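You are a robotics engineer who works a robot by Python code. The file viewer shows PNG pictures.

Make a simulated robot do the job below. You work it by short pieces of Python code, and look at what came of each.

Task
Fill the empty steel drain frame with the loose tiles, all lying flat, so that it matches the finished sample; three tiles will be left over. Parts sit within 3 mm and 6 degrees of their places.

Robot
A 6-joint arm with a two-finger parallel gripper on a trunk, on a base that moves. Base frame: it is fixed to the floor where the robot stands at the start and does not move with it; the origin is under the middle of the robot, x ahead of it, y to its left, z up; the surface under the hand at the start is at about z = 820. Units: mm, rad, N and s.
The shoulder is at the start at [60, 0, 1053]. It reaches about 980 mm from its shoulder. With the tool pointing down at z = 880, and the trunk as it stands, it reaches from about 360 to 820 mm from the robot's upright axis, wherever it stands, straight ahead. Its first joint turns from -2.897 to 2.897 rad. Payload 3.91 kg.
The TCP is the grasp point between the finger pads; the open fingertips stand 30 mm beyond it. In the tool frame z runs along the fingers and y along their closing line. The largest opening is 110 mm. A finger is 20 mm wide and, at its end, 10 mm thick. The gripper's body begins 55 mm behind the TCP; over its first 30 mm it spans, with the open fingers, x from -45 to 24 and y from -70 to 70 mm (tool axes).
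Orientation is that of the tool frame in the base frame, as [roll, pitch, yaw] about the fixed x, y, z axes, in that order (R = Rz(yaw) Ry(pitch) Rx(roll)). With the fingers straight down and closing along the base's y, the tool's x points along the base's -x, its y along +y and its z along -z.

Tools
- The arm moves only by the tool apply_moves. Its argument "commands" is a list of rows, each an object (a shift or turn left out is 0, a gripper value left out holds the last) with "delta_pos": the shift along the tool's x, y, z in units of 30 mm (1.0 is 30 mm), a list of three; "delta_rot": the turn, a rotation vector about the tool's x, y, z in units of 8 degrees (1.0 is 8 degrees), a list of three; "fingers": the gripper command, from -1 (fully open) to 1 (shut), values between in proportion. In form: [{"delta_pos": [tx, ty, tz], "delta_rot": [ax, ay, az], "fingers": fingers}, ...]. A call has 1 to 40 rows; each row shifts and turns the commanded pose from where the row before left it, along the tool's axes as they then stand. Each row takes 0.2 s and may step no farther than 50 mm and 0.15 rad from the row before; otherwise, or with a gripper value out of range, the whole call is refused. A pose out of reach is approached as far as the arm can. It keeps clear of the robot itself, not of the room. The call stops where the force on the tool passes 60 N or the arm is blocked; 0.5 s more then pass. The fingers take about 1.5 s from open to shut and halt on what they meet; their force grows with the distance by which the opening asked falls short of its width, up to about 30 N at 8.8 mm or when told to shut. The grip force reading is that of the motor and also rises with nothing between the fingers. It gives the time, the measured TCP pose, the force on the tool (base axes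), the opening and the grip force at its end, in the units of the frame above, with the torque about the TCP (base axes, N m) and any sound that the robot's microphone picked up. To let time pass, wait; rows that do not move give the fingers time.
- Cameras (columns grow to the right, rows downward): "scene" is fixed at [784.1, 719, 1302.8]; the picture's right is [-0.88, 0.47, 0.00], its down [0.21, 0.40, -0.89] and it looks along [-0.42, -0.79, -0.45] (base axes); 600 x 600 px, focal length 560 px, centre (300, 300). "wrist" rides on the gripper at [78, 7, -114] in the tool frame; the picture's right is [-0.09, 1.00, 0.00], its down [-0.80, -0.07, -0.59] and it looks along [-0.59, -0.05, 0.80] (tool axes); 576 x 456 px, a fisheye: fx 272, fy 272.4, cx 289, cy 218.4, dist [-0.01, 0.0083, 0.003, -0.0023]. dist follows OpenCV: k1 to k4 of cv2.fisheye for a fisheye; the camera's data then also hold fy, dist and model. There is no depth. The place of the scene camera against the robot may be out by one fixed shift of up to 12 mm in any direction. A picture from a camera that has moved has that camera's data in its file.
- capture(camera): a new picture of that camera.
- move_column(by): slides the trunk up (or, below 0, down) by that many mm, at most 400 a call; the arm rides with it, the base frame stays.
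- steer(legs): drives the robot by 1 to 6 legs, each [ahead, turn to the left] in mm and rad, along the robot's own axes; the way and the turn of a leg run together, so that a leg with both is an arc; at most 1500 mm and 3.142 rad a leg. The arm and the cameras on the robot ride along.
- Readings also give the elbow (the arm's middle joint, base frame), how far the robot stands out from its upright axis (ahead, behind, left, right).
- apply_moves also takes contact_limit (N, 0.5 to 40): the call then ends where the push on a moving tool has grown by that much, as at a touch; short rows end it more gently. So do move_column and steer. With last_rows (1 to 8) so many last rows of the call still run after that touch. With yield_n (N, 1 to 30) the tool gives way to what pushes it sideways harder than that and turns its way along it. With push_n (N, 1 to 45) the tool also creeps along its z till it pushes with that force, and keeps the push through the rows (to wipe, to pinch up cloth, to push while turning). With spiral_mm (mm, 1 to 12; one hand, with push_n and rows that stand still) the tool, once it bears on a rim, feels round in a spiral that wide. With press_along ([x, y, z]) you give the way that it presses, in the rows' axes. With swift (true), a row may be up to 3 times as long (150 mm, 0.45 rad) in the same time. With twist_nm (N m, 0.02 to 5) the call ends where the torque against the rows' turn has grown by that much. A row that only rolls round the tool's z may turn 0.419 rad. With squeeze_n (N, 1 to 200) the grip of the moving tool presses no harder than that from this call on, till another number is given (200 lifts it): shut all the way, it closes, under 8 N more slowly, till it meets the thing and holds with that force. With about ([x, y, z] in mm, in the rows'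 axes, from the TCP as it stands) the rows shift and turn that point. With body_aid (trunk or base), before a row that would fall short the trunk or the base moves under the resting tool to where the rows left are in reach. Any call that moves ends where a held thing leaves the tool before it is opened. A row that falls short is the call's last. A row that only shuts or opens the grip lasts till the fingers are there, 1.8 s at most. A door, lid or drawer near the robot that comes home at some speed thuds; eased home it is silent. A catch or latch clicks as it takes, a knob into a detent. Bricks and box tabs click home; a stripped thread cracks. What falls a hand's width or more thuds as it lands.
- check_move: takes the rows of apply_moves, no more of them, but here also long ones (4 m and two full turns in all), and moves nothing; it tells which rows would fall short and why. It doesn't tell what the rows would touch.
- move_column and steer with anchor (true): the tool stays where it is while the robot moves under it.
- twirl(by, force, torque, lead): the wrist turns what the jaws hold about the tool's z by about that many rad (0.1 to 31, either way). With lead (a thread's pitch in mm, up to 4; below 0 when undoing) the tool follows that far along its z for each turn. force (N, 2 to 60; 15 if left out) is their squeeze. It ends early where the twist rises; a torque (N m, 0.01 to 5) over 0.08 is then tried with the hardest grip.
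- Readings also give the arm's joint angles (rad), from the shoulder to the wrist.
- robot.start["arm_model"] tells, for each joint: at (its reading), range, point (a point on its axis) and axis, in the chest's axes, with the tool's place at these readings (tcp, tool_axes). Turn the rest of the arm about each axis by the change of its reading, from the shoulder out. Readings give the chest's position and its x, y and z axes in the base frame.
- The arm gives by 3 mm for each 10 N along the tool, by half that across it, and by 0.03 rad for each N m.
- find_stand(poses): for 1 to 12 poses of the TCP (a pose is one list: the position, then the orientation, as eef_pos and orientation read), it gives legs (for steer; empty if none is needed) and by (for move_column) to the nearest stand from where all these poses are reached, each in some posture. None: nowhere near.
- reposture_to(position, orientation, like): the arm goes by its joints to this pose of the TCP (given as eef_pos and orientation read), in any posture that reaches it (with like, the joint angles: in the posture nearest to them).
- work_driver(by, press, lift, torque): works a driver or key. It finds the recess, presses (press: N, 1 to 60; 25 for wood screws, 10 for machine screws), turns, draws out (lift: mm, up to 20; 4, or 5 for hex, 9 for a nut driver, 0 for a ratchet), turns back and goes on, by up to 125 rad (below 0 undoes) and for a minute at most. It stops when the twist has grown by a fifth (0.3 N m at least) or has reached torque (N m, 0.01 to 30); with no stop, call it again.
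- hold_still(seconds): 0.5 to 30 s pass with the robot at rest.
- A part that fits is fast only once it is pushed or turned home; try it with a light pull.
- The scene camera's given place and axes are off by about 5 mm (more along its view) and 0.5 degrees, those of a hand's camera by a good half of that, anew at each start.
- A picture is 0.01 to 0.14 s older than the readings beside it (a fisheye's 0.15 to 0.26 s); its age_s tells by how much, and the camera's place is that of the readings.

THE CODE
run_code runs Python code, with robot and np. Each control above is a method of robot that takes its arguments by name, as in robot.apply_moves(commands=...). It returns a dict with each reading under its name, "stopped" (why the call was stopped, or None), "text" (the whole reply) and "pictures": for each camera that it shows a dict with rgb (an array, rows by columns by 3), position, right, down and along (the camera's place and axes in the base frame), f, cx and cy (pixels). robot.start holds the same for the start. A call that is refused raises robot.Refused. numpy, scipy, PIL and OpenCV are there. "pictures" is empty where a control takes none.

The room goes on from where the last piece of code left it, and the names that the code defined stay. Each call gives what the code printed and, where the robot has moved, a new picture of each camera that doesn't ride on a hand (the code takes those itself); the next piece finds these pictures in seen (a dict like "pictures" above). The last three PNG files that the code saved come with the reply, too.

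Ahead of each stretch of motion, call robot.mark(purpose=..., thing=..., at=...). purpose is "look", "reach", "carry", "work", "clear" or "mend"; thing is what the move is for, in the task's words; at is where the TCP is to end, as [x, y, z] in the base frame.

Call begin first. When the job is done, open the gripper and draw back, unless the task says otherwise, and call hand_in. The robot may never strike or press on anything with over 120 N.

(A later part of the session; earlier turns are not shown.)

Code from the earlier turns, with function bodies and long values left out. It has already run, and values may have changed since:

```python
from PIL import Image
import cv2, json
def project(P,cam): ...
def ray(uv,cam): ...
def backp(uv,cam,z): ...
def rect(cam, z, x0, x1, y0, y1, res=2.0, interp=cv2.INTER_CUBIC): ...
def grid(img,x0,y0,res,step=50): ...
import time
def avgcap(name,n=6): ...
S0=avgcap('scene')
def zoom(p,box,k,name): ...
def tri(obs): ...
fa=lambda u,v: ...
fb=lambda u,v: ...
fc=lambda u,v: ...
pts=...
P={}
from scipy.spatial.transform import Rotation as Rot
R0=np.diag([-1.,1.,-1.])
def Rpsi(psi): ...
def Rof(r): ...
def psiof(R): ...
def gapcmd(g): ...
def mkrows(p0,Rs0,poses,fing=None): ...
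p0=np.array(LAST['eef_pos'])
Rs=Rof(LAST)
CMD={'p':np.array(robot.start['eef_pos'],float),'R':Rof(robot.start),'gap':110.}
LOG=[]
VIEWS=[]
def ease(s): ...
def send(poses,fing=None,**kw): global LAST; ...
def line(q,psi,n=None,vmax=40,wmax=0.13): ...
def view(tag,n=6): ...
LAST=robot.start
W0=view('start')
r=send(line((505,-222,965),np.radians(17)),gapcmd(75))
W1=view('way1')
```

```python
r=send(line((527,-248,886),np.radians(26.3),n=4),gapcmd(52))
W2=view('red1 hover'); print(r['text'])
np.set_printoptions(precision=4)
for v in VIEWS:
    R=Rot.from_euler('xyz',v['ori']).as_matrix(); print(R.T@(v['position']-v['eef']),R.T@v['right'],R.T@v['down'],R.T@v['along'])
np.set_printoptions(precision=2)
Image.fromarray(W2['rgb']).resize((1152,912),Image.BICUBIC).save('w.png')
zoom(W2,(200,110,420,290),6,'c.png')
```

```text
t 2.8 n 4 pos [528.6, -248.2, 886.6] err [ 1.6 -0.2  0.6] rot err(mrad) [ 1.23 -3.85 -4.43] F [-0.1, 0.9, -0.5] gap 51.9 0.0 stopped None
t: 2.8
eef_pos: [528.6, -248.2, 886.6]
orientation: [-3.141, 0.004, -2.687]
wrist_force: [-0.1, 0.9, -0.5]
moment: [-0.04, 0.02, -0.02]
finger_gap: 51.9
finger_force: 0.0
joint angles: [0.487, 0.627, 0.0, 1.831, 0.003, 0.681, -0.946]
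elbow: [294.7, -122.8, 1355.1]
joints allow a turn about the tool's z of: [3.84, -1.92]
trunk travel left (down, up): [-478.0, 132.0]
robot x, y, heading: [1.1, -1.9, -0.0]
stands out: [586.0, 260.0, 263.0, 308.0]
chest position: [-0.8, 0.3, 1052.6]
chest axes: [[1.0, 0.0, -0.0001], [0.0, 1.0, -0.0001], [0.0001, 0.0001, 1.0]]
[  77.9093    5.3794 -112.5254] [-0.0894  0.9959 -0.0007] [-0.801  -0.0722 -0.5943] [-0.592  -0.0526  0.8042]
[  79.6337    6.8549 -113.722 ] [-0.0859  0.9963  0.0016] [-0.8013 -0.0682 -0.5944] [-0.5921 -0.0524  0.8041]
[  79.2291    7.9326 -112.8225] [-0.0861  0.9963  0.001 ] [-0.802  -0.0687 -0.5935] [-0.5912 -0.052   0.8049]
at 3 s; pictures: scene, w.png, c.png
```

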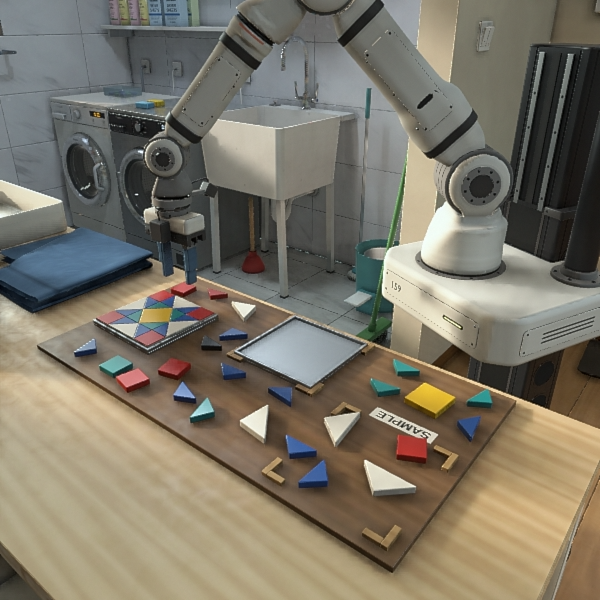

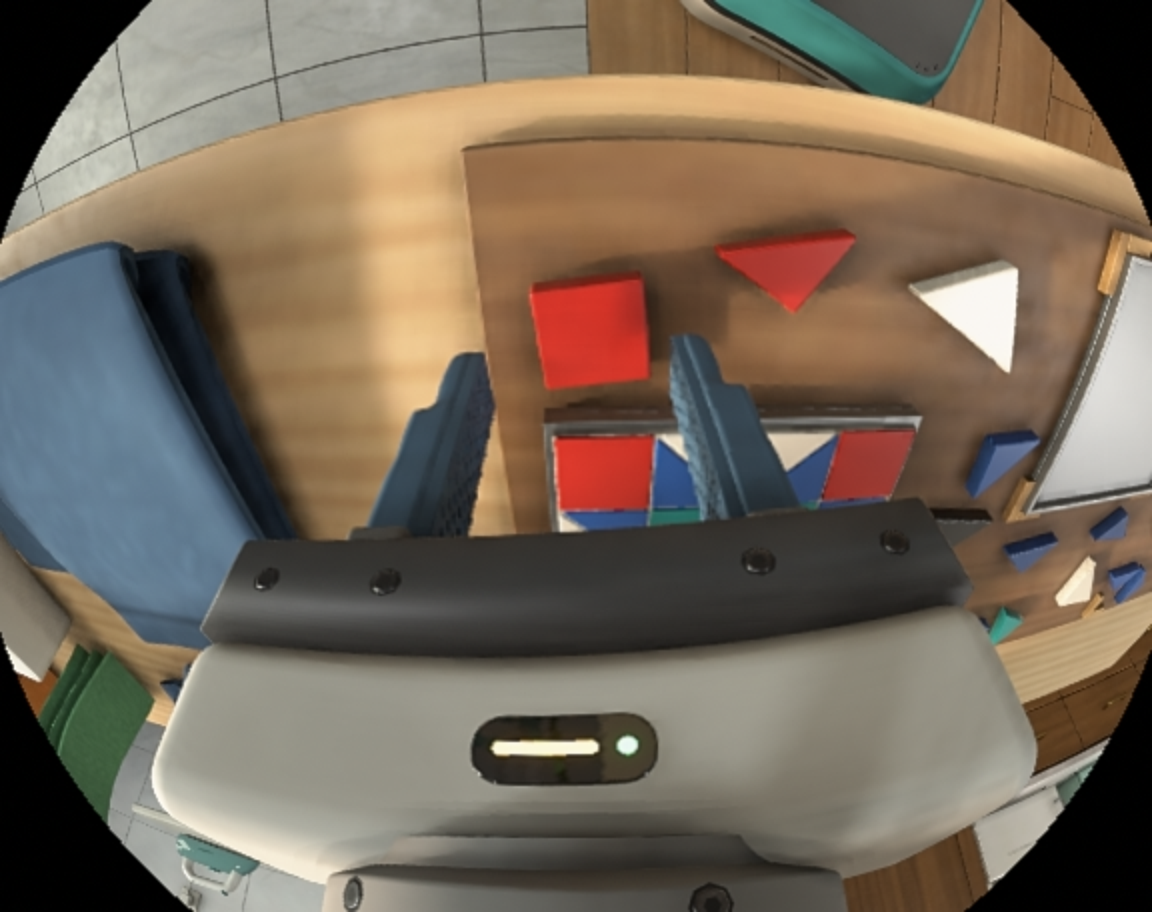

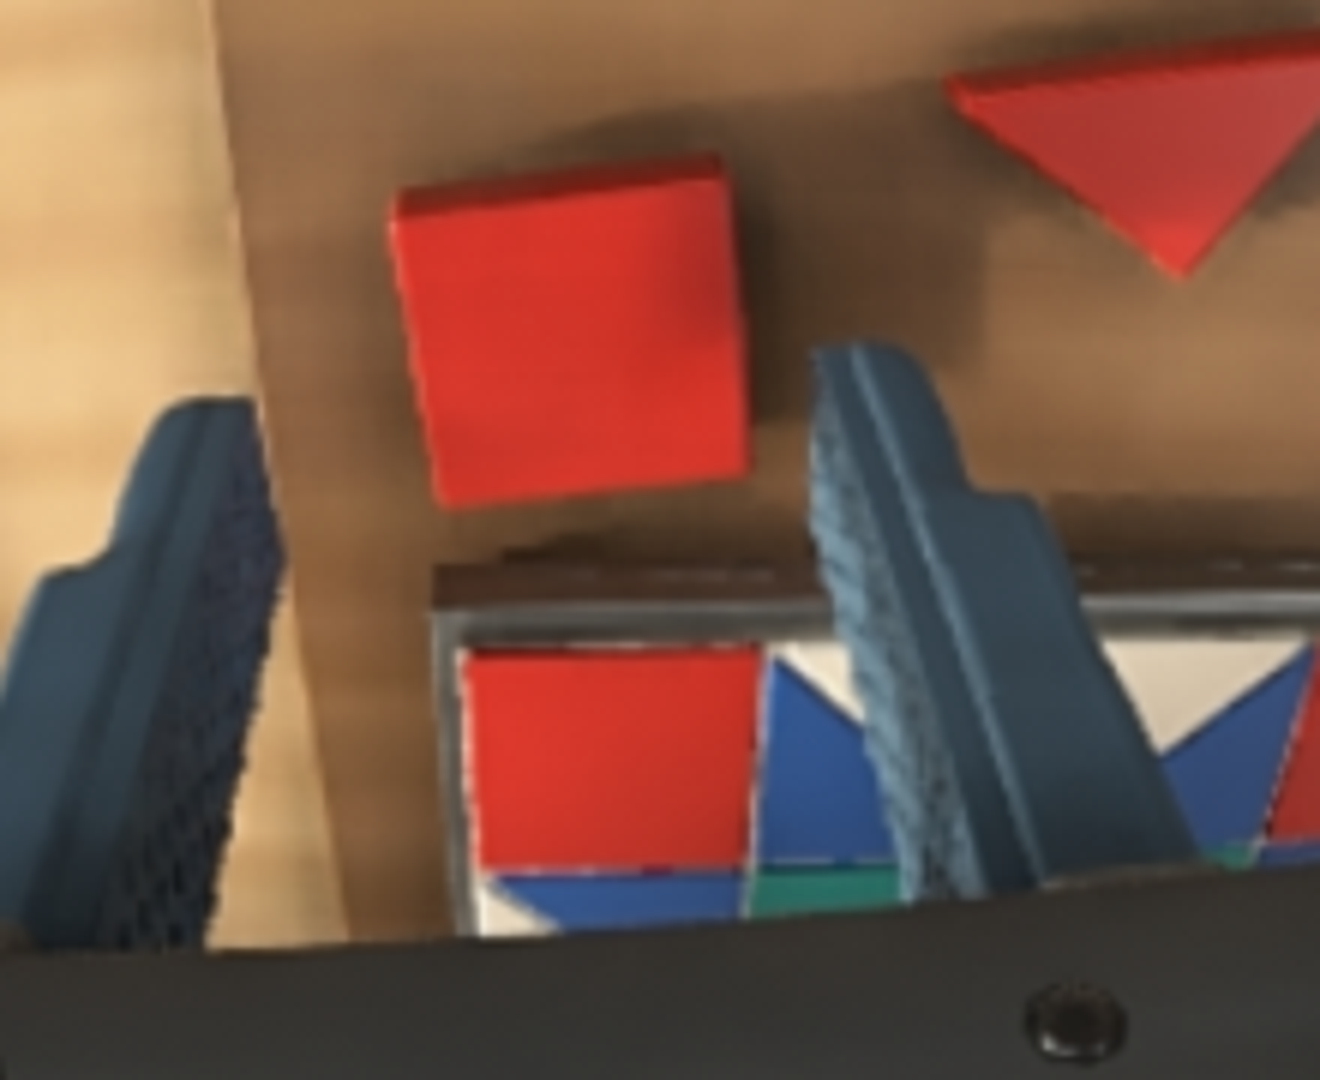

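```python
from scipy import ndimage as ndi
from scipy.optimize import least_squares
DIM=dict(sq=35.0,yel=50.0,tri=24.3,big=35.0,t=9.0,zb=825.0)
def poly(kind,D=None):
    s=(D or DIM)[kind]
    if kind in('sq','yel'): return np.array([[-1,-1],[1,-1],[1,1],[-1,1]])*s/2
    return np.array([[-s,-s/2],[s,-s/2],[0,s/2]])
def rot2(a): return np.array([[np.cos(a),-np.sin(a)],[np.sin(a),np.cos(a)]])
def wpoly(o,D=None): return poly(o['k'],D)@rot2(o['th']).T+[o['x'],o['y']]
def tile_edges(o,campos,D=None):
    D=D or DIM; P=wpoly(o,D); z0=o.get('z',D['zb']); z1=z0+D['t']; E=[]
    for i in range(len(P)):
        a,b=P[i],P[(i+1)%len(P)]; d=b-a; n=np.array([d[1],-d[0]])/np.linalg.norm(d)
        f=(campos[:2]-a)@n
        E.append((i,'top',np.r_[a,z1],np.r_[b,z1],f))
        if f>0: E.append((i,'bot',np.r_[a,z0],np.r_[b,z0],f))
    return E
init={'R1':(527,-249),'R2':(620,10),'R3':(683,10),'R4':(415,317),'Y':(332,249),'W1':(451,-113),'W2':(470,238),'W3':(566,180),'W4':(481,353),
'B1':(504,-42),'B2':(554,62),'B3':(503,143),'B4':(632,84),'B5':(543,258),'B6':(543,307),'B7':(327,315),'B8':(726,-106),
'T1':(322,175),'T2':(377,202),'T3':(275,281),'T4':(615,132),'Xr':(482,-195),'Xk':(553,-30),'Xt':(697,-37)}
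kinds={'R':'sq','Y':'yel','W':'big','B':'tri','T':'tri'}
OBJ={n:dict(k=kinds.get(n[0]) or {'Xr':'tri','Xk':'tri','Xt':'sq'}[n],x=float(c[0]),y=float(c[1]),th=0.) for n,c in init.items()}
def grads(cam,sig=0.8):
    key='g%.1f'%sig
    if key not in cam:
        I=cam['rgbf']; cam[key]=(ndi.gaussian_filter(I,(sig,sig,0),order=(0,1,0)),ndi.gaussian_filter(I,(sig,sig,0),order=(1,0,0)))
    return cam[key]
def samp(I,uv):
    sh=uv.shape[:-1]; u=uv.reshape(-1,2); 
    return np.stack([ndi.map_coordinates(I[...,c],[u[:,1],u[:,0]],order=1,mode='nearest') for c in range(I.shape[2])],-1).reshape(sh+(I.shape[2],))
def coarse(o,cam,rng=9,step=1.5,ths=None):
    gx,gy=grads(cam,1.0); best=(-1,)
    d=np.arange(-rng,rng+.1,step); off=np.stack(np.meshgrid(d,d,[0.],indexing='ij'),-1).reshape(-1,1,3)
    if ths is None: ths=np.radians(np.arange(0,90 if o['k'] in('sq','yel') else 360,4))
    for th in ths:
        q=dict(o,th=th); sc=0; L=0
        for i,w,A,B,f in tile_edges(q,cam['position']):
            if w=='top' and f>0: continue
            s=np.linspace(.1,.9,8)[:,None]; X=A+(B-A)*s; uv=project(X[None]+off,cam)
            t=project(B,cam)-project(A,cam); l=np.linalg.norm(B-A); t/=np.linalg.norm(t)
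            g=samp(gx,uv)*t[1]-samp(gy,uv)*t[0]
            sc=sc+np.sqrt(np.linalg.norm(g,axis=-1)).mean(1)*l; L+=l
        sc=sc/L; j=np.argmax(sc)
        if sc[j]>best[0]: best=(sc[j],o['x']+off[j,0,0],o['y']+off[j,0,1],th)
    return best
for n,o in OBJ.items():
    b=coarse(o,S0); o['x'],o['y'],o['th']=b[1:]; print(n,np.array(b[:3]),round(np.degrees(b[3])))
def overlay(cam,objs,box,k,name,extra=()):
    im=np.array(Image.fromarray(cam['rgb']).crop(box).resize(((box[2]-box[0])*k,(box[3]-box[1])*k),Image.BICUBIC))
    def dr(A,B,col):
        uv=project(A+(B-A)*np.linspace(0,1,12)[:,None],cam); uv=(uv+.5-box[:2])*k-.5
        if np.abs(uv).max()<1e4: cv2.polylines(im,[np.round(uv*16).astype(np.int32)],False,col,1,cv2.LINE_AA,4)
    for n,o in objs.items():
        for i,w,A,B,f in tile_edges(o,np.asarray(cam['position'])): dr(A,B,(0,255,0) if w=='top' else (255,0,255))
    for A,B in extra: dr(np.array(A),np.array(B),(255,255,0))
    Image.fromarray(im).save(name)
overlay(S0,OBJ,(20,260,540,590),3,'a.png'); overlay(W1,OBJ,(180,40,576,290),4,'b.png')
```

```text
R1 [   5.99  530.   -247.5 ] 24
R2 [  5.25 623.    10.  ] 36
R3 [  5.54 684.5   10.  ] 12
R4 [  5.76 410.5  308.  ] 52
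Y [  5.34 333.5  249.  ] 16
W1 [   6.59  451.   -122.  ] 88
W2 [  7.44 474.5  233.5 ] 212
W3 [  8.08 569.   180.  ] 240
W4 [  7.71 482.5  345.5 ] 292
B1 [  4.42 507.   -45.  ] 164
B2 [  4.44 555.5   62.  ] 300
B3 [  4.52 497.   134.  ] 104
B4 [  6.29 633.5   78.  ] 276
B5 [  5.03 543.   252.  ] 296
B6 [  4.93 541.5  305.5 ] 20
B7 [  4.31 327.   313.5 ] 212
B8 [   5.   724.5 -107.5] 40
T1 [  5.13 313.   166.  ] 300
T2 [  4.46 378.5  200.5 ] 296
T3 [  5.29 269.   287.  ] 12
T4 [  6.23 615.   130.5 ] 40
Xr [   5.01  483.5  -195.  ] 300
Xk [  4.31 556.   -30.  ] 288
Xt [  5.78 698.5  -37.  ] 24
at 3 s; pictures: a.png, b.png
```

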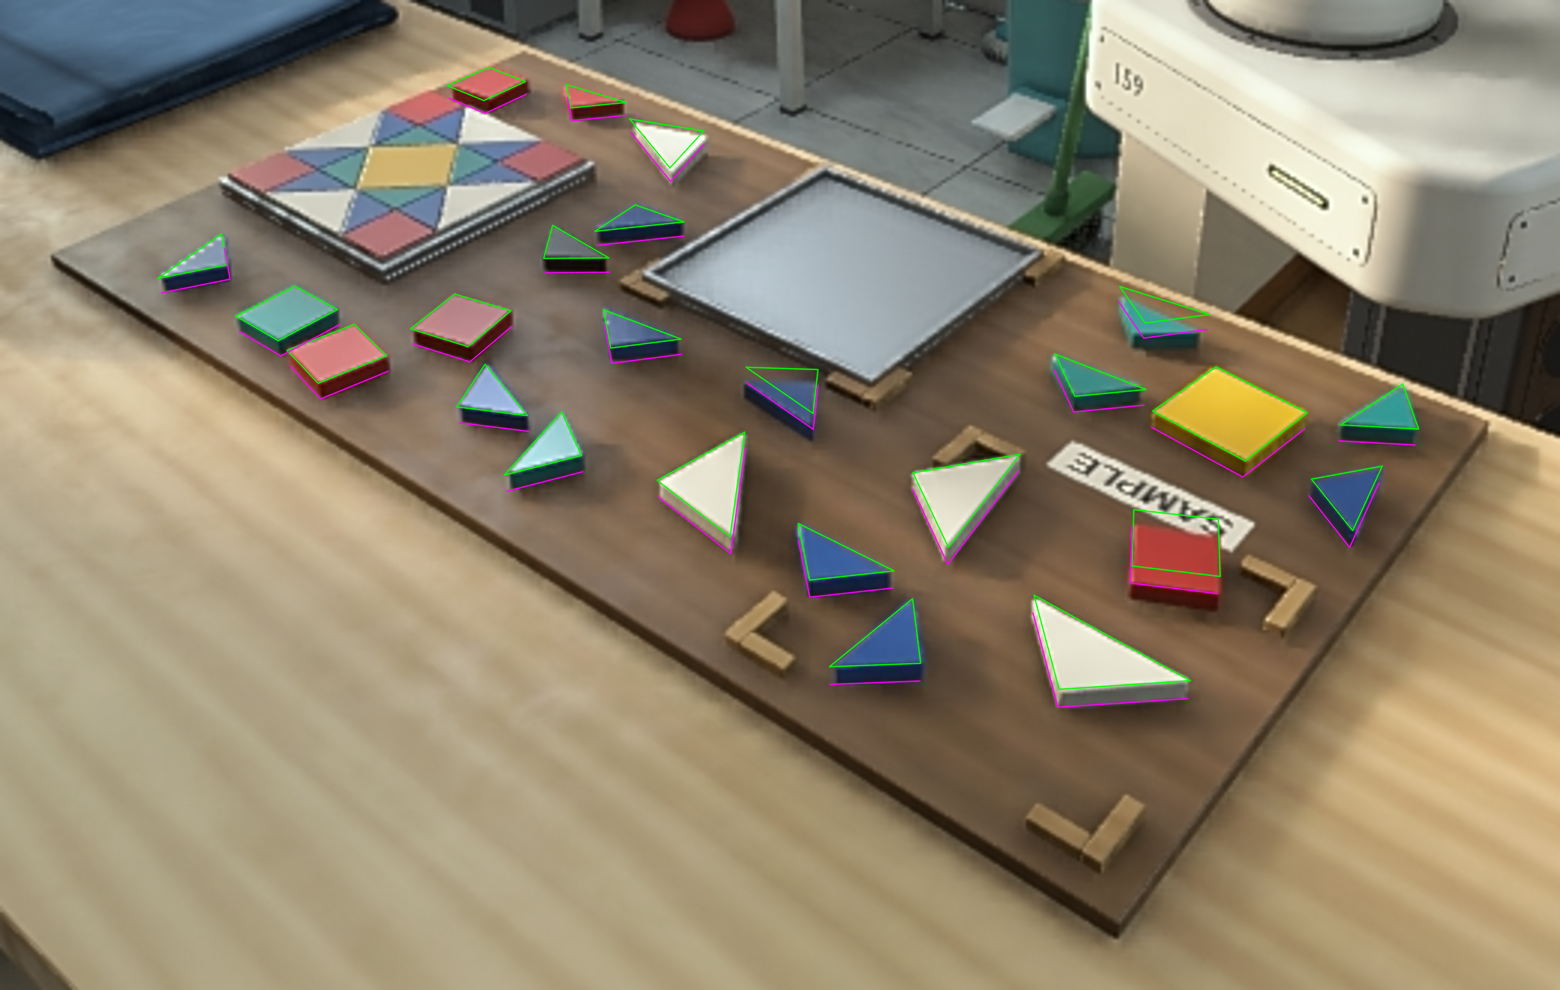

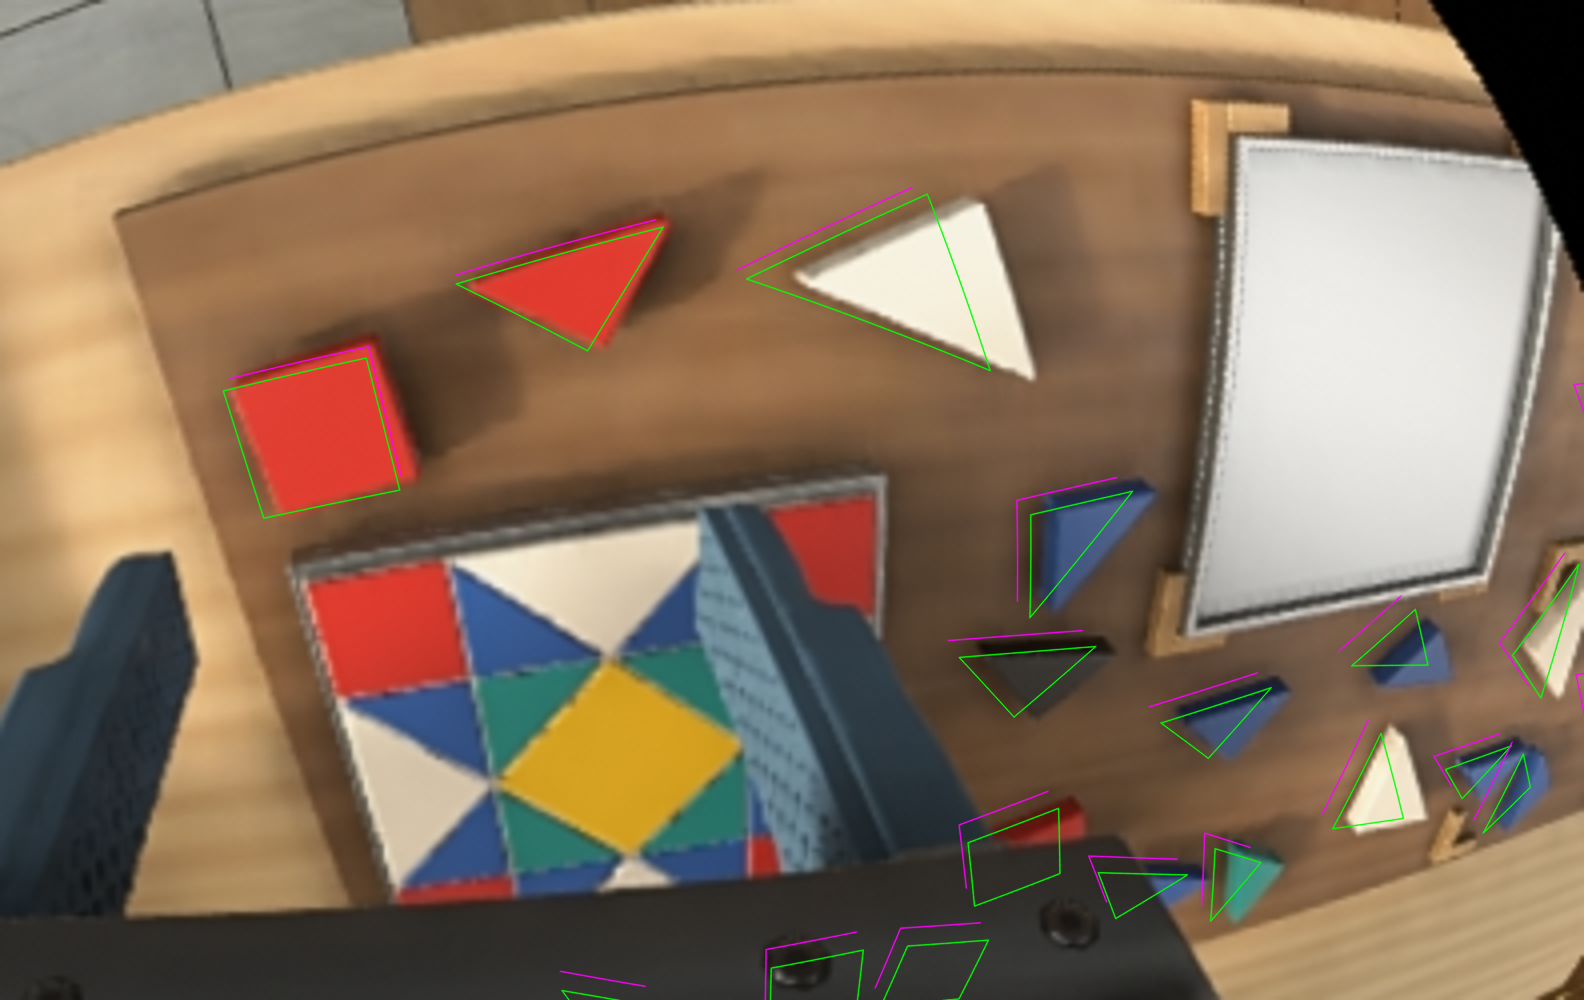

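```python
def camR(cam):
    R=np.stack([cam['right'],cam['down'],cam['along']],1); U,_,V=np.linalg.svd(R); return U@V
def setcam(cam,C,R):
    cam['position']=np.array(C,float); cam['right'],cam['down'],cam['along']=R[:,0].copy(),R[:,1].copy(),R[:,2].copy()
for v in VIEWS+[S0]:
    if 'C0' not in v: v['C0']=np.array(v['position'],float); v['R0']=camR(v)
# nominal camera in tool frame
RTC=Rot.from_matrix(np.stack([Rot.from_euler('xyz',v['ori']).as_matrix().T@v['R0'] for v in VIEWS])).mean().as_matrix(); PTC=np.array([78.4,6.9,-113.5])
HE=dict(p=PTC.copy(),R=RTC.copy())
def toolcam():
    c={k:W0[k] for k in('f','fy','cx','cy','dist','model')}; setcam(c,HE['p'],HE['R']); return c
def gmask(gap,marg=3):
    m=np.zeros((456,576),np.uint8); c=toolcam()
    for s in(-1,1):
        for (x,y0,y1,z0,z1) in((10.5,0,10.5,5,30.3),(11,0,18,-30,10),(12,0,22,-56,-20)):
            pts=np.array([[a,s*(gap/2+b),z] for a in(-x,0,x) for b in(y0,y1) for z in np.linspace(z0,z1,5)])
            cv2.fillConvexPoly(m,cv2.convexHull(np.round(project(pts,c)).astype(np.int32)),1)
    cv2.fillPoly(m,[np.array([(70,456),(72,370),(100,315),(120,268),(200,268),(290,265),(380,258),(462,248),(488,292),(520,375),(520,456)],np.int32)],1)
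    yy,xx=np.mgrid[:456,:576]; m[np.hypot(xx-289,yy-218.4)>298]=1; m[:2]=1; m[:,:2]=1; m[:,-2:]=1
    return cv2.dilate(m,cv2.getStructuringElement(cv2.MORPH_ELLIPSE,(2*marg+1,2*marg+1)))>0
def occluded(X,C,prisms):
    # is the segment X->C cut by a convex prism (P 2d ccw, z0, z1)?
    occ=np.zeros(len(X),bool); d=C-X
    for P,z0,z1 in prisms:
        t0=np.full(len(X),1e-4); t1=np.ones(len(X))
        e=np.roll(P,-1,0)-P; n=np.c_[e[:,1],-e[:,0]]/np.linalg.norm(e,axis=1)[:,None]
        N=np.r_[np.c_[n,np.zeros(len(P))],[[0,0,1],[0,0,-1]]]; o=np.r_[(n*P).sum(1),z1,-z0]
        num=o[None]-X@N.T; den=d@N.T
        with np.errstate(divide='ignore',invalid='ignore'): t=num/den
        t0=np.maximum(t0,np.where(den<0,t,-np.inf).max(1)); t1=np.minimum(t1,np.where(den>0,t,np.inf).min(1))
        occ|=t0<t1
    return occ
def grow(P,m):
    e=np.roll(P,-1,0)-P; n=np.c_[e[:,1],-e[:,0]]/np.linalg.norm(e,axis=1)[:,None]; n0=np.roll(n,1,0)
    return P+m*(n+n0)/(1+(n*n0).sum(1))[:,None]
def edge_pts(cam,A,B,rng=2.0,prisms=(),endm=2.5,sig=0.7,ming=3.0,prior=1.5):
    ua,ub=project(A,cam),project(B,cam); L=np.linalg.norm(ub-ua)
    if L<2*endm+3 or L>900: return np.zeros((0,2)),np.zeros(0)
    s=np.linspace(endm/L,1-endm/L,max(3,int(L-2*endm))); X=A+(B-A)*s[:,None]; uv=project(X,cam)
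    t=project(X+(B-A)*1e-3,cam)-uv; t/=np.linalg.norm(t,axis=1)[:,None]; n=np.c_[t[:,1],-t[:,0]]
    H,W=cam['rgb'].shape[:2]; ok=(uv[:,0]>4)&(uv[:,0]<W-5)&(uv[:,1]>4)&(uv[:,1]<H-5)
    if 'mask' in cam: ok&=~cam['mask'][np.clip(np.round(uv[:,1]).astype(int),0,H-1),np.clip(np.round(uv[:,0]).astype(int),0,W-1)]
    if len(prisms): ok&=~occluded(X,np.asarray(cam['position']),prisms)
    if ok.sum()<4: return np.zeros((0,2)),np.zeros(0)
    uv,n=uv[ok],n[ok]; d=np.arange(-rng-.5,rng+.51,.125); q=uv[:,None]+n[:,None]*d[None,:,None]
    key='sp%.1f'%sig
    if key not in cam: cam[key]=[[ndi.spline_filter(g[...,c],3,output=np.float32) for c in range(3)] for g in grads(cam,sig)]
    sp=cam[key]; co=[q[...,1].ravel(),q[...,0].ravel()]
    G=np.stack([ndi.map_coordinates(sp[0][c],co,order=3,prefilter=False).reshape(q.shape[:2])*n[:,:1]+ndi.map_coordinates(sp[1][c],co,order=3,prefilter=False).reshape(q.shape[:2])*n[:,1:] for c in range(3)],-1)
    G=ndi.uniform_filter1d(G,3,axis=0,mode='nearest'); M=np.linalg.norm(G,axis=-1)
    pk=np.zeros_like(M,bool); pk[:,1:-1]=(M[:,1:-1]>=M[:,:-2])&(M[:,1:-1]>M[:,2:])
    Sc=np.where(pk,M*np.exp(-.5*(d/(prior*rng))**2),0); j=np.clip(Sc.argmax(1),1,len(d)-2); i=np.arange(len(j))
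    a,b,c=M[i,j-1],M[i,j],M[i,j+1]; off=d[j]+.125*np.clip(.5*(a-c)/np.minimum(a-2*b+c,-1e-9),-1,1)
    good=(Sc.max(1)>0)&(b>ming)
    return (uv+n*off[:,None])[good],b[good]
def camrays(uv,cam):
    c=dict(cam); setcam(c,np.zeros(3),np.eye(3)); return ray(uv,c)
def tile_obs(cam,name,o,objs,rng=2.0,extra_prisms=()):
    C=np.asarray(cam['position']); out=[]
    pr=[(grow(wpoly(q),1.0),q.get('z',DIM['zb']),q.get('z',DIM['zb'])+DIM['t']+.5) for m,q in objs.items() if m!=name and np.hypot(q['x']-o['x'],q['y']-o['y'])<110]+list(extra_prisms)
    E=tile_edges(o,C)
    for i,w,A,B,f in E:
        mid=(A+B)/2; dz=project(mid+[0,0,DIM['t']*(-1 if w=='top' else 1)],cam)-project(mid,cam); t=project(mid+(B-A)*.01,cam)-project(mid,cam); t/=np.linalg.norm(t); sep=abs(dz[0]*t[1]-dz[1]*t[0])
        if f>0 and sep<3.0 and (w=='top' or sep>0.5): continue
        uv,g=edge_pts(cam,A,B,rng if f<=0 or sep<3 else min(rng,sep/2.2),pr)
        if len(uv)>=4: out.append(dict(name=name,i=i,w=w,inner=bool(f>0 and w=='top'),uv=uv,g=g,rays=camrays(uv,cam)))
    return out
def edge_res(ob,o,C,R,f,D=None):
    D=D or DIM; P=wpoly(o,D); z=o.get('z',D['zb'])+(D['t'] if ob['w']=='top' else 0)
    A=np.r_[P[ob['i']],z]; B=np.r_[P[(ob['i']+1)%len(P)],z]; n=np.cross(A-C,B-C); n/=np.linalg.norm(n)
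    return f*(ob['rays']@(R.T@n))
def fit_tile(cam,name,o,objs,rngs=(3,2,1.5),extra_prisms=()):
    o=dict(o); C=np.asarray(cam['position']); R=camR(cam)
    for rng in rngs:
        obs=tile_obs(cam,name,o,objs,rng,extra_prisms)
        if len(obs)<2: return None,[],9
        x0=np.array([o['x'],o['y'],o['th']])
        def fun(x):
            q=dict(o,x=x[0],y=x[1],th=x[2]); return np.concatenate([edge_res(b,q,C,R,cam['f'])*(.6 if b['inner'] else 1) for b in obs]+[(x-x0)*[.05,.05,1]])
        s=least_squares(fun,x0,loss='soft_l1',f_scale=.25); o['x'],o['y'],o['th']=s.x
    return o,obs,float(np.sqrt(np.mean(s.fun**2)))
OBJ['B3'].update(x=503,y=141); OBJ['T1'].update(x=322,y=175); OBJ['R4'].update(x=417,y=316); OBJ['W1'].update(x=453,y=-118)
for n in OBJ:
    if n in('B3','T1','R4'):
        b=coarse(OBJ[n],S0,3,1.,OBJ[n]['th']+np.radians([-4,0,4])); OBJ[n].update(x=b[1],y=b[2],th=b[3])
    o,obs,rms=fit_tile(S0,n,OBJ[n],OBJ); OBJ[n]=o; print(n,np.array([o['x'],o['y'],np.degrees(o['th'])]),len(obs),round(rms,2),end=' | ')
for v in VIEWS: v['mask']=gmask(v['gap'])
overlay(S0,OBJ,(20,260,540,590),3,'a.png')
im=W2['rgb'].copy(); im[W2['mask']]//=2; Image.fromarray(im).resize((1152,912)).save('b.png')
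```

```text
R1 [ 528.31 -248.13   29.47] 6 0.33 | R2 [622.65  10.5   38.24] 6 0.09 | R3 [684.67  10.88  11.03] 4 0.28 | R4 [416.64 315.92  50.19] 5 0.38 | Y [333.77 249.28  16.77] 6 0.33 | W1 [ 451.36 -114.64   86.29] 3 0.04 | W2 [473.95 233.42 210.82] 3 0.12 | W3 [568.48 180.74 241.43] 3 0.05 | W4 [482.92 346.06 292.9 ] 3 0.11 | B1 [505.98 -45.68 160.83] 4 0.4 | B2 [554.96  61.03 299.15] 4 0.37 | B3 [502.89 142.68 106.12] 4 0.18 | B4 [633.11  78.44 274.95] 4 0.13 | B5 [543.23 252.29 294.3 ] 3 0.18 | B6 [540.84 305.46  21.33] 4 0.19 | B7 [327.22 314.23 213.02] 3 0.09 | B8 [ 724.93 -106.75   39.79] 4 0.37 | T1 [322.87 173.92 288.33] 3 0.28 | T2 [378.6  200.04 298.35] 3 0.34 | T3 [269.42 286.48   9.88] 4 0.28 | T4 [614.58 130.9   40.57] 4 0.27 | Xr [ 484.15 -196.25  300.21] 3 0.48 | Xk [556.74 -31.13 285.68] 4 0.32 | Xt [698.3  -37.19  23.46] 6 0.32 |
at 3 s; pictures: a.png, b.png
```

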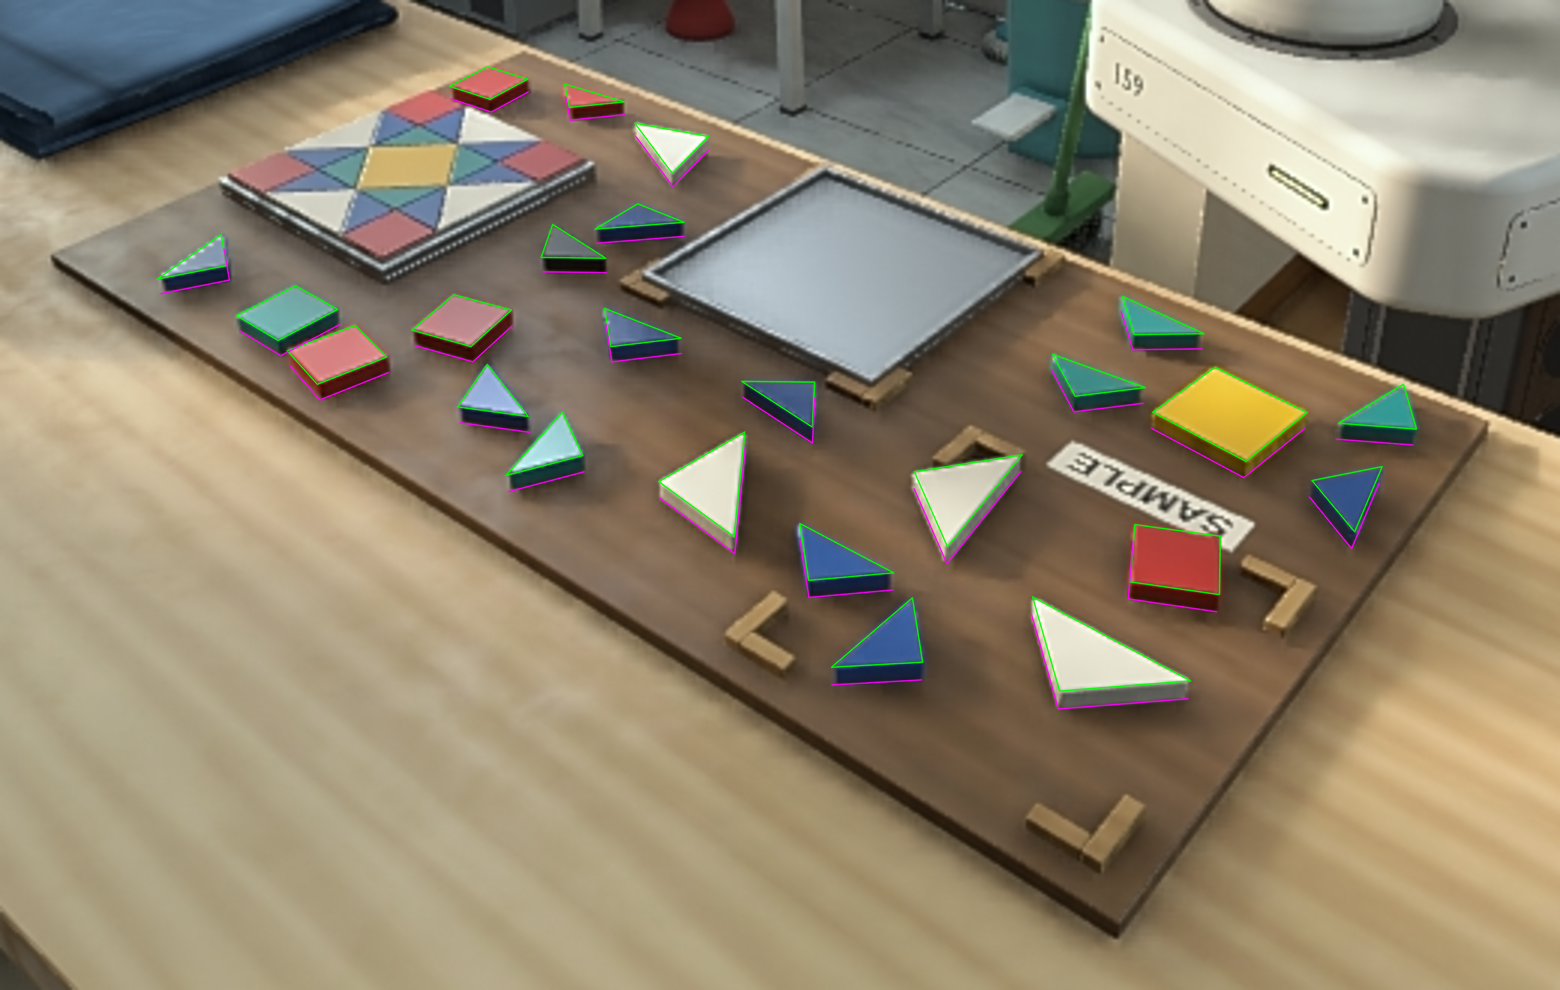

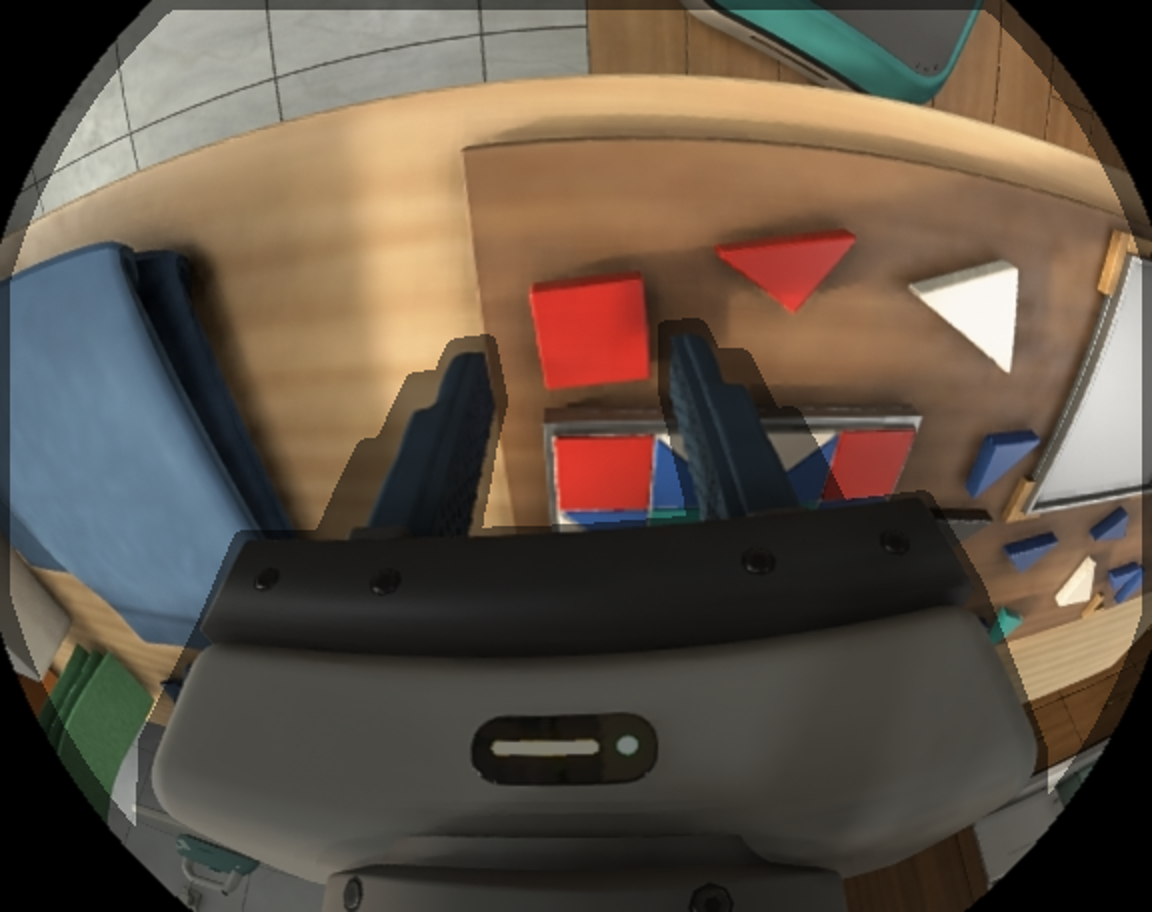

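```python
from scipy.sparse import lil_matrix
def compress(ob,f):
    r=ob['rays']; w=np.ones(len(r))
    for it in range(5):
        n=np.linalg.svd(r*np.sqrt(w)[:,None],full_matrices=False)[2][2]; e=f*(r@n); w=1/(1+(e/.25)**2)
    m=(r*w[:,None]).sum(0); m-=n*(m@n); m/=np.linalg.norm(m); t=np.cross(n,m); sd=np.sqrt(((r@t)**2*w).sum()/w.sum())
    rr=np.stack([m+t*sd,m-t*sd]); rr/=np.linalg.norm(rr,axis=1)[:,None]
    rms=np.sqrt(np.mean(np.minimum(e,1)**2)); sig=np.sqrt((.2 if ob.get('inner') else .12)**2+(rms**2+.04)*8/w.sum())
    return dict(ob,rays=rr,sig=sig,rms=rms,n=len(r))
def visible_frac(cam,o):
    P=wpoly(o); uv=project(np.c_[P,np.full(len(P),o.get('z',DIM['zb'])+DIM['t'])],cam); H,W=cam['rgb'].shape[:2]
    ok=(uv[:,0]>3)&(uv[:,0]<W-4)&(uv[:,1]>3)&(uv[:,1]<H-4)
    if 'mask' in cam: ok&=~cam['mask'][np.clip(uv[:,1].astype(int),0,H-1),np.clip(uv[:,0].astype(int),0,W-1)]
    return ok.mean()
SAMPLE=[(np.array([[505,-108],[564,-253],[709,-194],[650,-49]],float),820,841)]
def hepose(v,he):
    R=v['R0']@Rot.from_rotvec(he[3:]).as_matrix(); C=v['C0']+v['R0']@he[:3]; return C,R
HEV=np.zeros(6)
def ba(cams,objs,dimkeys=('sq','yel','tri','big','t','zb'),sp=0.5,sr=0.002,verbose=True):
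    global HEV
    names=sorted({b['name'] for c in cams for b in c['obs']}); x0=[]
    x0+=list(HEV); x0+=[DIM[k] for k in dimkeys]; iv=len(x0)
    for c in cams: x0+=list(c.get('dl',np.zeros(6)))
    io=len(x0)
    for n in names: x0+=[objs[n]['x'],objs[n]['y'],objs[n]['th']]
    x0=np.array(x0); ix={n:io+3*i for i,n in enumerate(names)}
    def pose(x,j):
        c=cams[j]; C,R=hepose(c,x[:6]) if 'model' in c else (c['C0'],c['R0']); d=x[iv+6*j:iv+6*j+6]
        return C+d[:3],Rot.from_rotvec(d[3:]).as_matrix()@R
    def fun(x):
        D=dict(DIM); D.update(zip(dimkeys,x[6:iv])); res=[x[:6]/[3,3,3,.005,.005,.005]]
        for j,c in enumerate(cams):
            C,R=pose(x,j); res.append(x[iv+6*j:iv+6*j+6]/([sp]*3+[sr]*3 if 'model' in c else [10]*3+[.01]*3))
            for b in c['obs']:
                k=ix[b['name']]; res.append(edge_res(b,dict(objs[b['name']],x=x[k],y=x[k+1],th=x[k+2]),C,R,c['f'],D)/b['sig'])
        res.append((x[io:]-x0[io:])*np.tile([.1,.1,2],len(names)))
        return np.concatenate(res)
    s=least_squares(fun,x0,loss='soft_l1',f_scale=1.5,x_scale='jac',max_nfev=25); x=s.x
    HEV=x[:6].copy(); DIM.update(zip(dimkeys,map(float,x[6:iv])))
    for j,c in enumerate(cams): c['dl']=x[iv+6*j:iv+6*j+6].copy(); setcam(c,*pose(x,j))
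    for n in names: objs[n].update(x=x[ix[n]],y=x[ix[n]+1],th=x[ix[n]+2])
    if verbose:
        sd=np.sqrt(np.diag(np.linalg.pinv(s.jac.T@s.jac)))
        print('rms',np.sqrt(np.mean(s.fun**2)),'med',np.median(abs(s.fun)),len(s.fun),'HE',HEV*[1,1,1,1e3,1e3,1e3],'sd',sd[:6]*[1,1,1,1e3,1e3,1e3]); print({k:round(v,2) for k,v in DIM.items()},sd[6:iv])
        for c in cams: print(c.get('tag','scene'),c['dl']*[1,1,1,1e3,1e3,1e3],len(c['obs']))
t0=time.time()
WV=VIEWS[:3]
for v in WV:
    v['obs']=[]
    for n,o in OBJ.items():
        if visible_frac(v,o)<1 or np.hypot(o['x']-v['position'][0],o['y']-v['position'][1])>1.35*(v['position'][2]-830): continue
        b=coarse(dict(o,y=o['y']+3),v,7,1.,[o['th']]); q,obs,rms=fit_tile(v,n,dict(o,x=b[1],y=b[2]),OBJ,extra_prisms=SAMPLE)
        if q: v['obs']+=[compress(b,v['f']) for b in obs]; print(n,np.array([q['x']-o['x'],q['y']-o['y'],np.degrees(q['th']-o['th'])]),round(rms,2),end=' | ')
    print()
S0['obs']=[compress(b,S0['f']) for n,o in OBJ.items() for b in tile_obs(S0,n,o,OBJ,1.5,SAMPLE)]
ba(WV+[S0],OBJ); print(time.time()-t0)
def reobs(c,objs,rng=1.5,maxang=2.2):
    c['obs']=[compress(b,c['f']) for n,o in objs.items() if visible_frac(c,o)>.4 and ('model' not in c or np.hypot(o['x']-c['position'][0],o['y']-c['position'][1])<maxang*(c['position'][2]-830)) for b in tile_obs(c,n,o,objs,rng,SAMPLE)]
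for c in WV+[S0]: reobs(c,OBJ)
ba(WV+[S0],OBJ); print(time.time()-t0)
overlay(W1,OBJ,(180,40,576,290),4,'a.png'); overlay(W2,OBJ,(230,90,576,320),5,'b.png')
```

```text
R1 [ 0.24 -0.83 -0.68] 0.1 | W1 [-0.37  4.    0.29] 0.11 | W2 [-0.13  9.53  0.38] 0.11 | W3 [ 1.14 10.33  0.06] 0.03 | B2 [ 0.79  5.6  -0.11] 0.13 | B3 [0.02 7.93 0.17] 0.1 | B5 [0.22 9.73 0.89] 0.19 | Xr [-0.63  0.12  2.88] 0.12 | Xt [3.79 5.4  1.69] 0.29 | 
R1 [ 0.03  2.82 -0.87] 0.1 | W1 [-1.82  9.31  0.63] 0.41 | B1 [-2.36  9.08  1.04] 0.09 | B2 [-1.42 13.07  0.16] 0.21 | Xr [-1.58  4.03  3.34] 0.12 | 
R1 [ 0.28  6.69 -0.74] 1.23 | W1 [-3.59 10.49  0.46] 0.77 | Xr [-3.02  6.61  2.1 ] 0.57 | 
rms 2.049903164934919 med 0.3558106587262036 406 HE [-0.42 -0.34 -0.02  2.94 -1.87  3.66] sd [1.74 2.23 2.54 2.44 2.75 3.32]
{'sq': 34.87, 'yel': 49.79, 'tri': 24.15, 'big': 34.8, 't': 9.07, 'zb': 832.27} [0.2  0.33 0.14 0.18 0.09 3.11]
start [ 0.33  0.69 -0.32  0.48  0.26  3.96] 29
way1 [-0.01 -0.11  0.16 -0.61 -0.41 -1.09] 16
red1 hover [-0.05 -0.65  0.13  0.14  0.5  -2.61] 12
scene [-5.48 -0.74  2.37 -2.68  1.06  0.68] 95
14.046700239181519
rms 0.7258145536489655 med 0.3719406221543047 494 HE [ 0.68 -1.2  -0.62  4.65 -1.27  2.48] sd [1.65 2.23 2.55 1.85 2.53 3.15]
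{'sq': 35.07, 'yel': 49.74, 'tri': 24.07, 'big': 34.91, 't': 9.03, 'zb': 833.03} [0.17 0.32 0.13 0.16 0.08 3.14]
start [ 0.    0.48 -0.19 -0.62  0.04  1.74] 43
way1 [ 0.05  0.03  0.36 -0.7   0.71 -3.75] 35
red1 hover [ 0.09 -0.48 -0.15  1.28  0.28  0.43] 22
scene [-6.39 -3.27  1.96 -2.18  2.7  -1.06] 96
23.105578422546387
at 3 s; pictures: a.png, b.png
```

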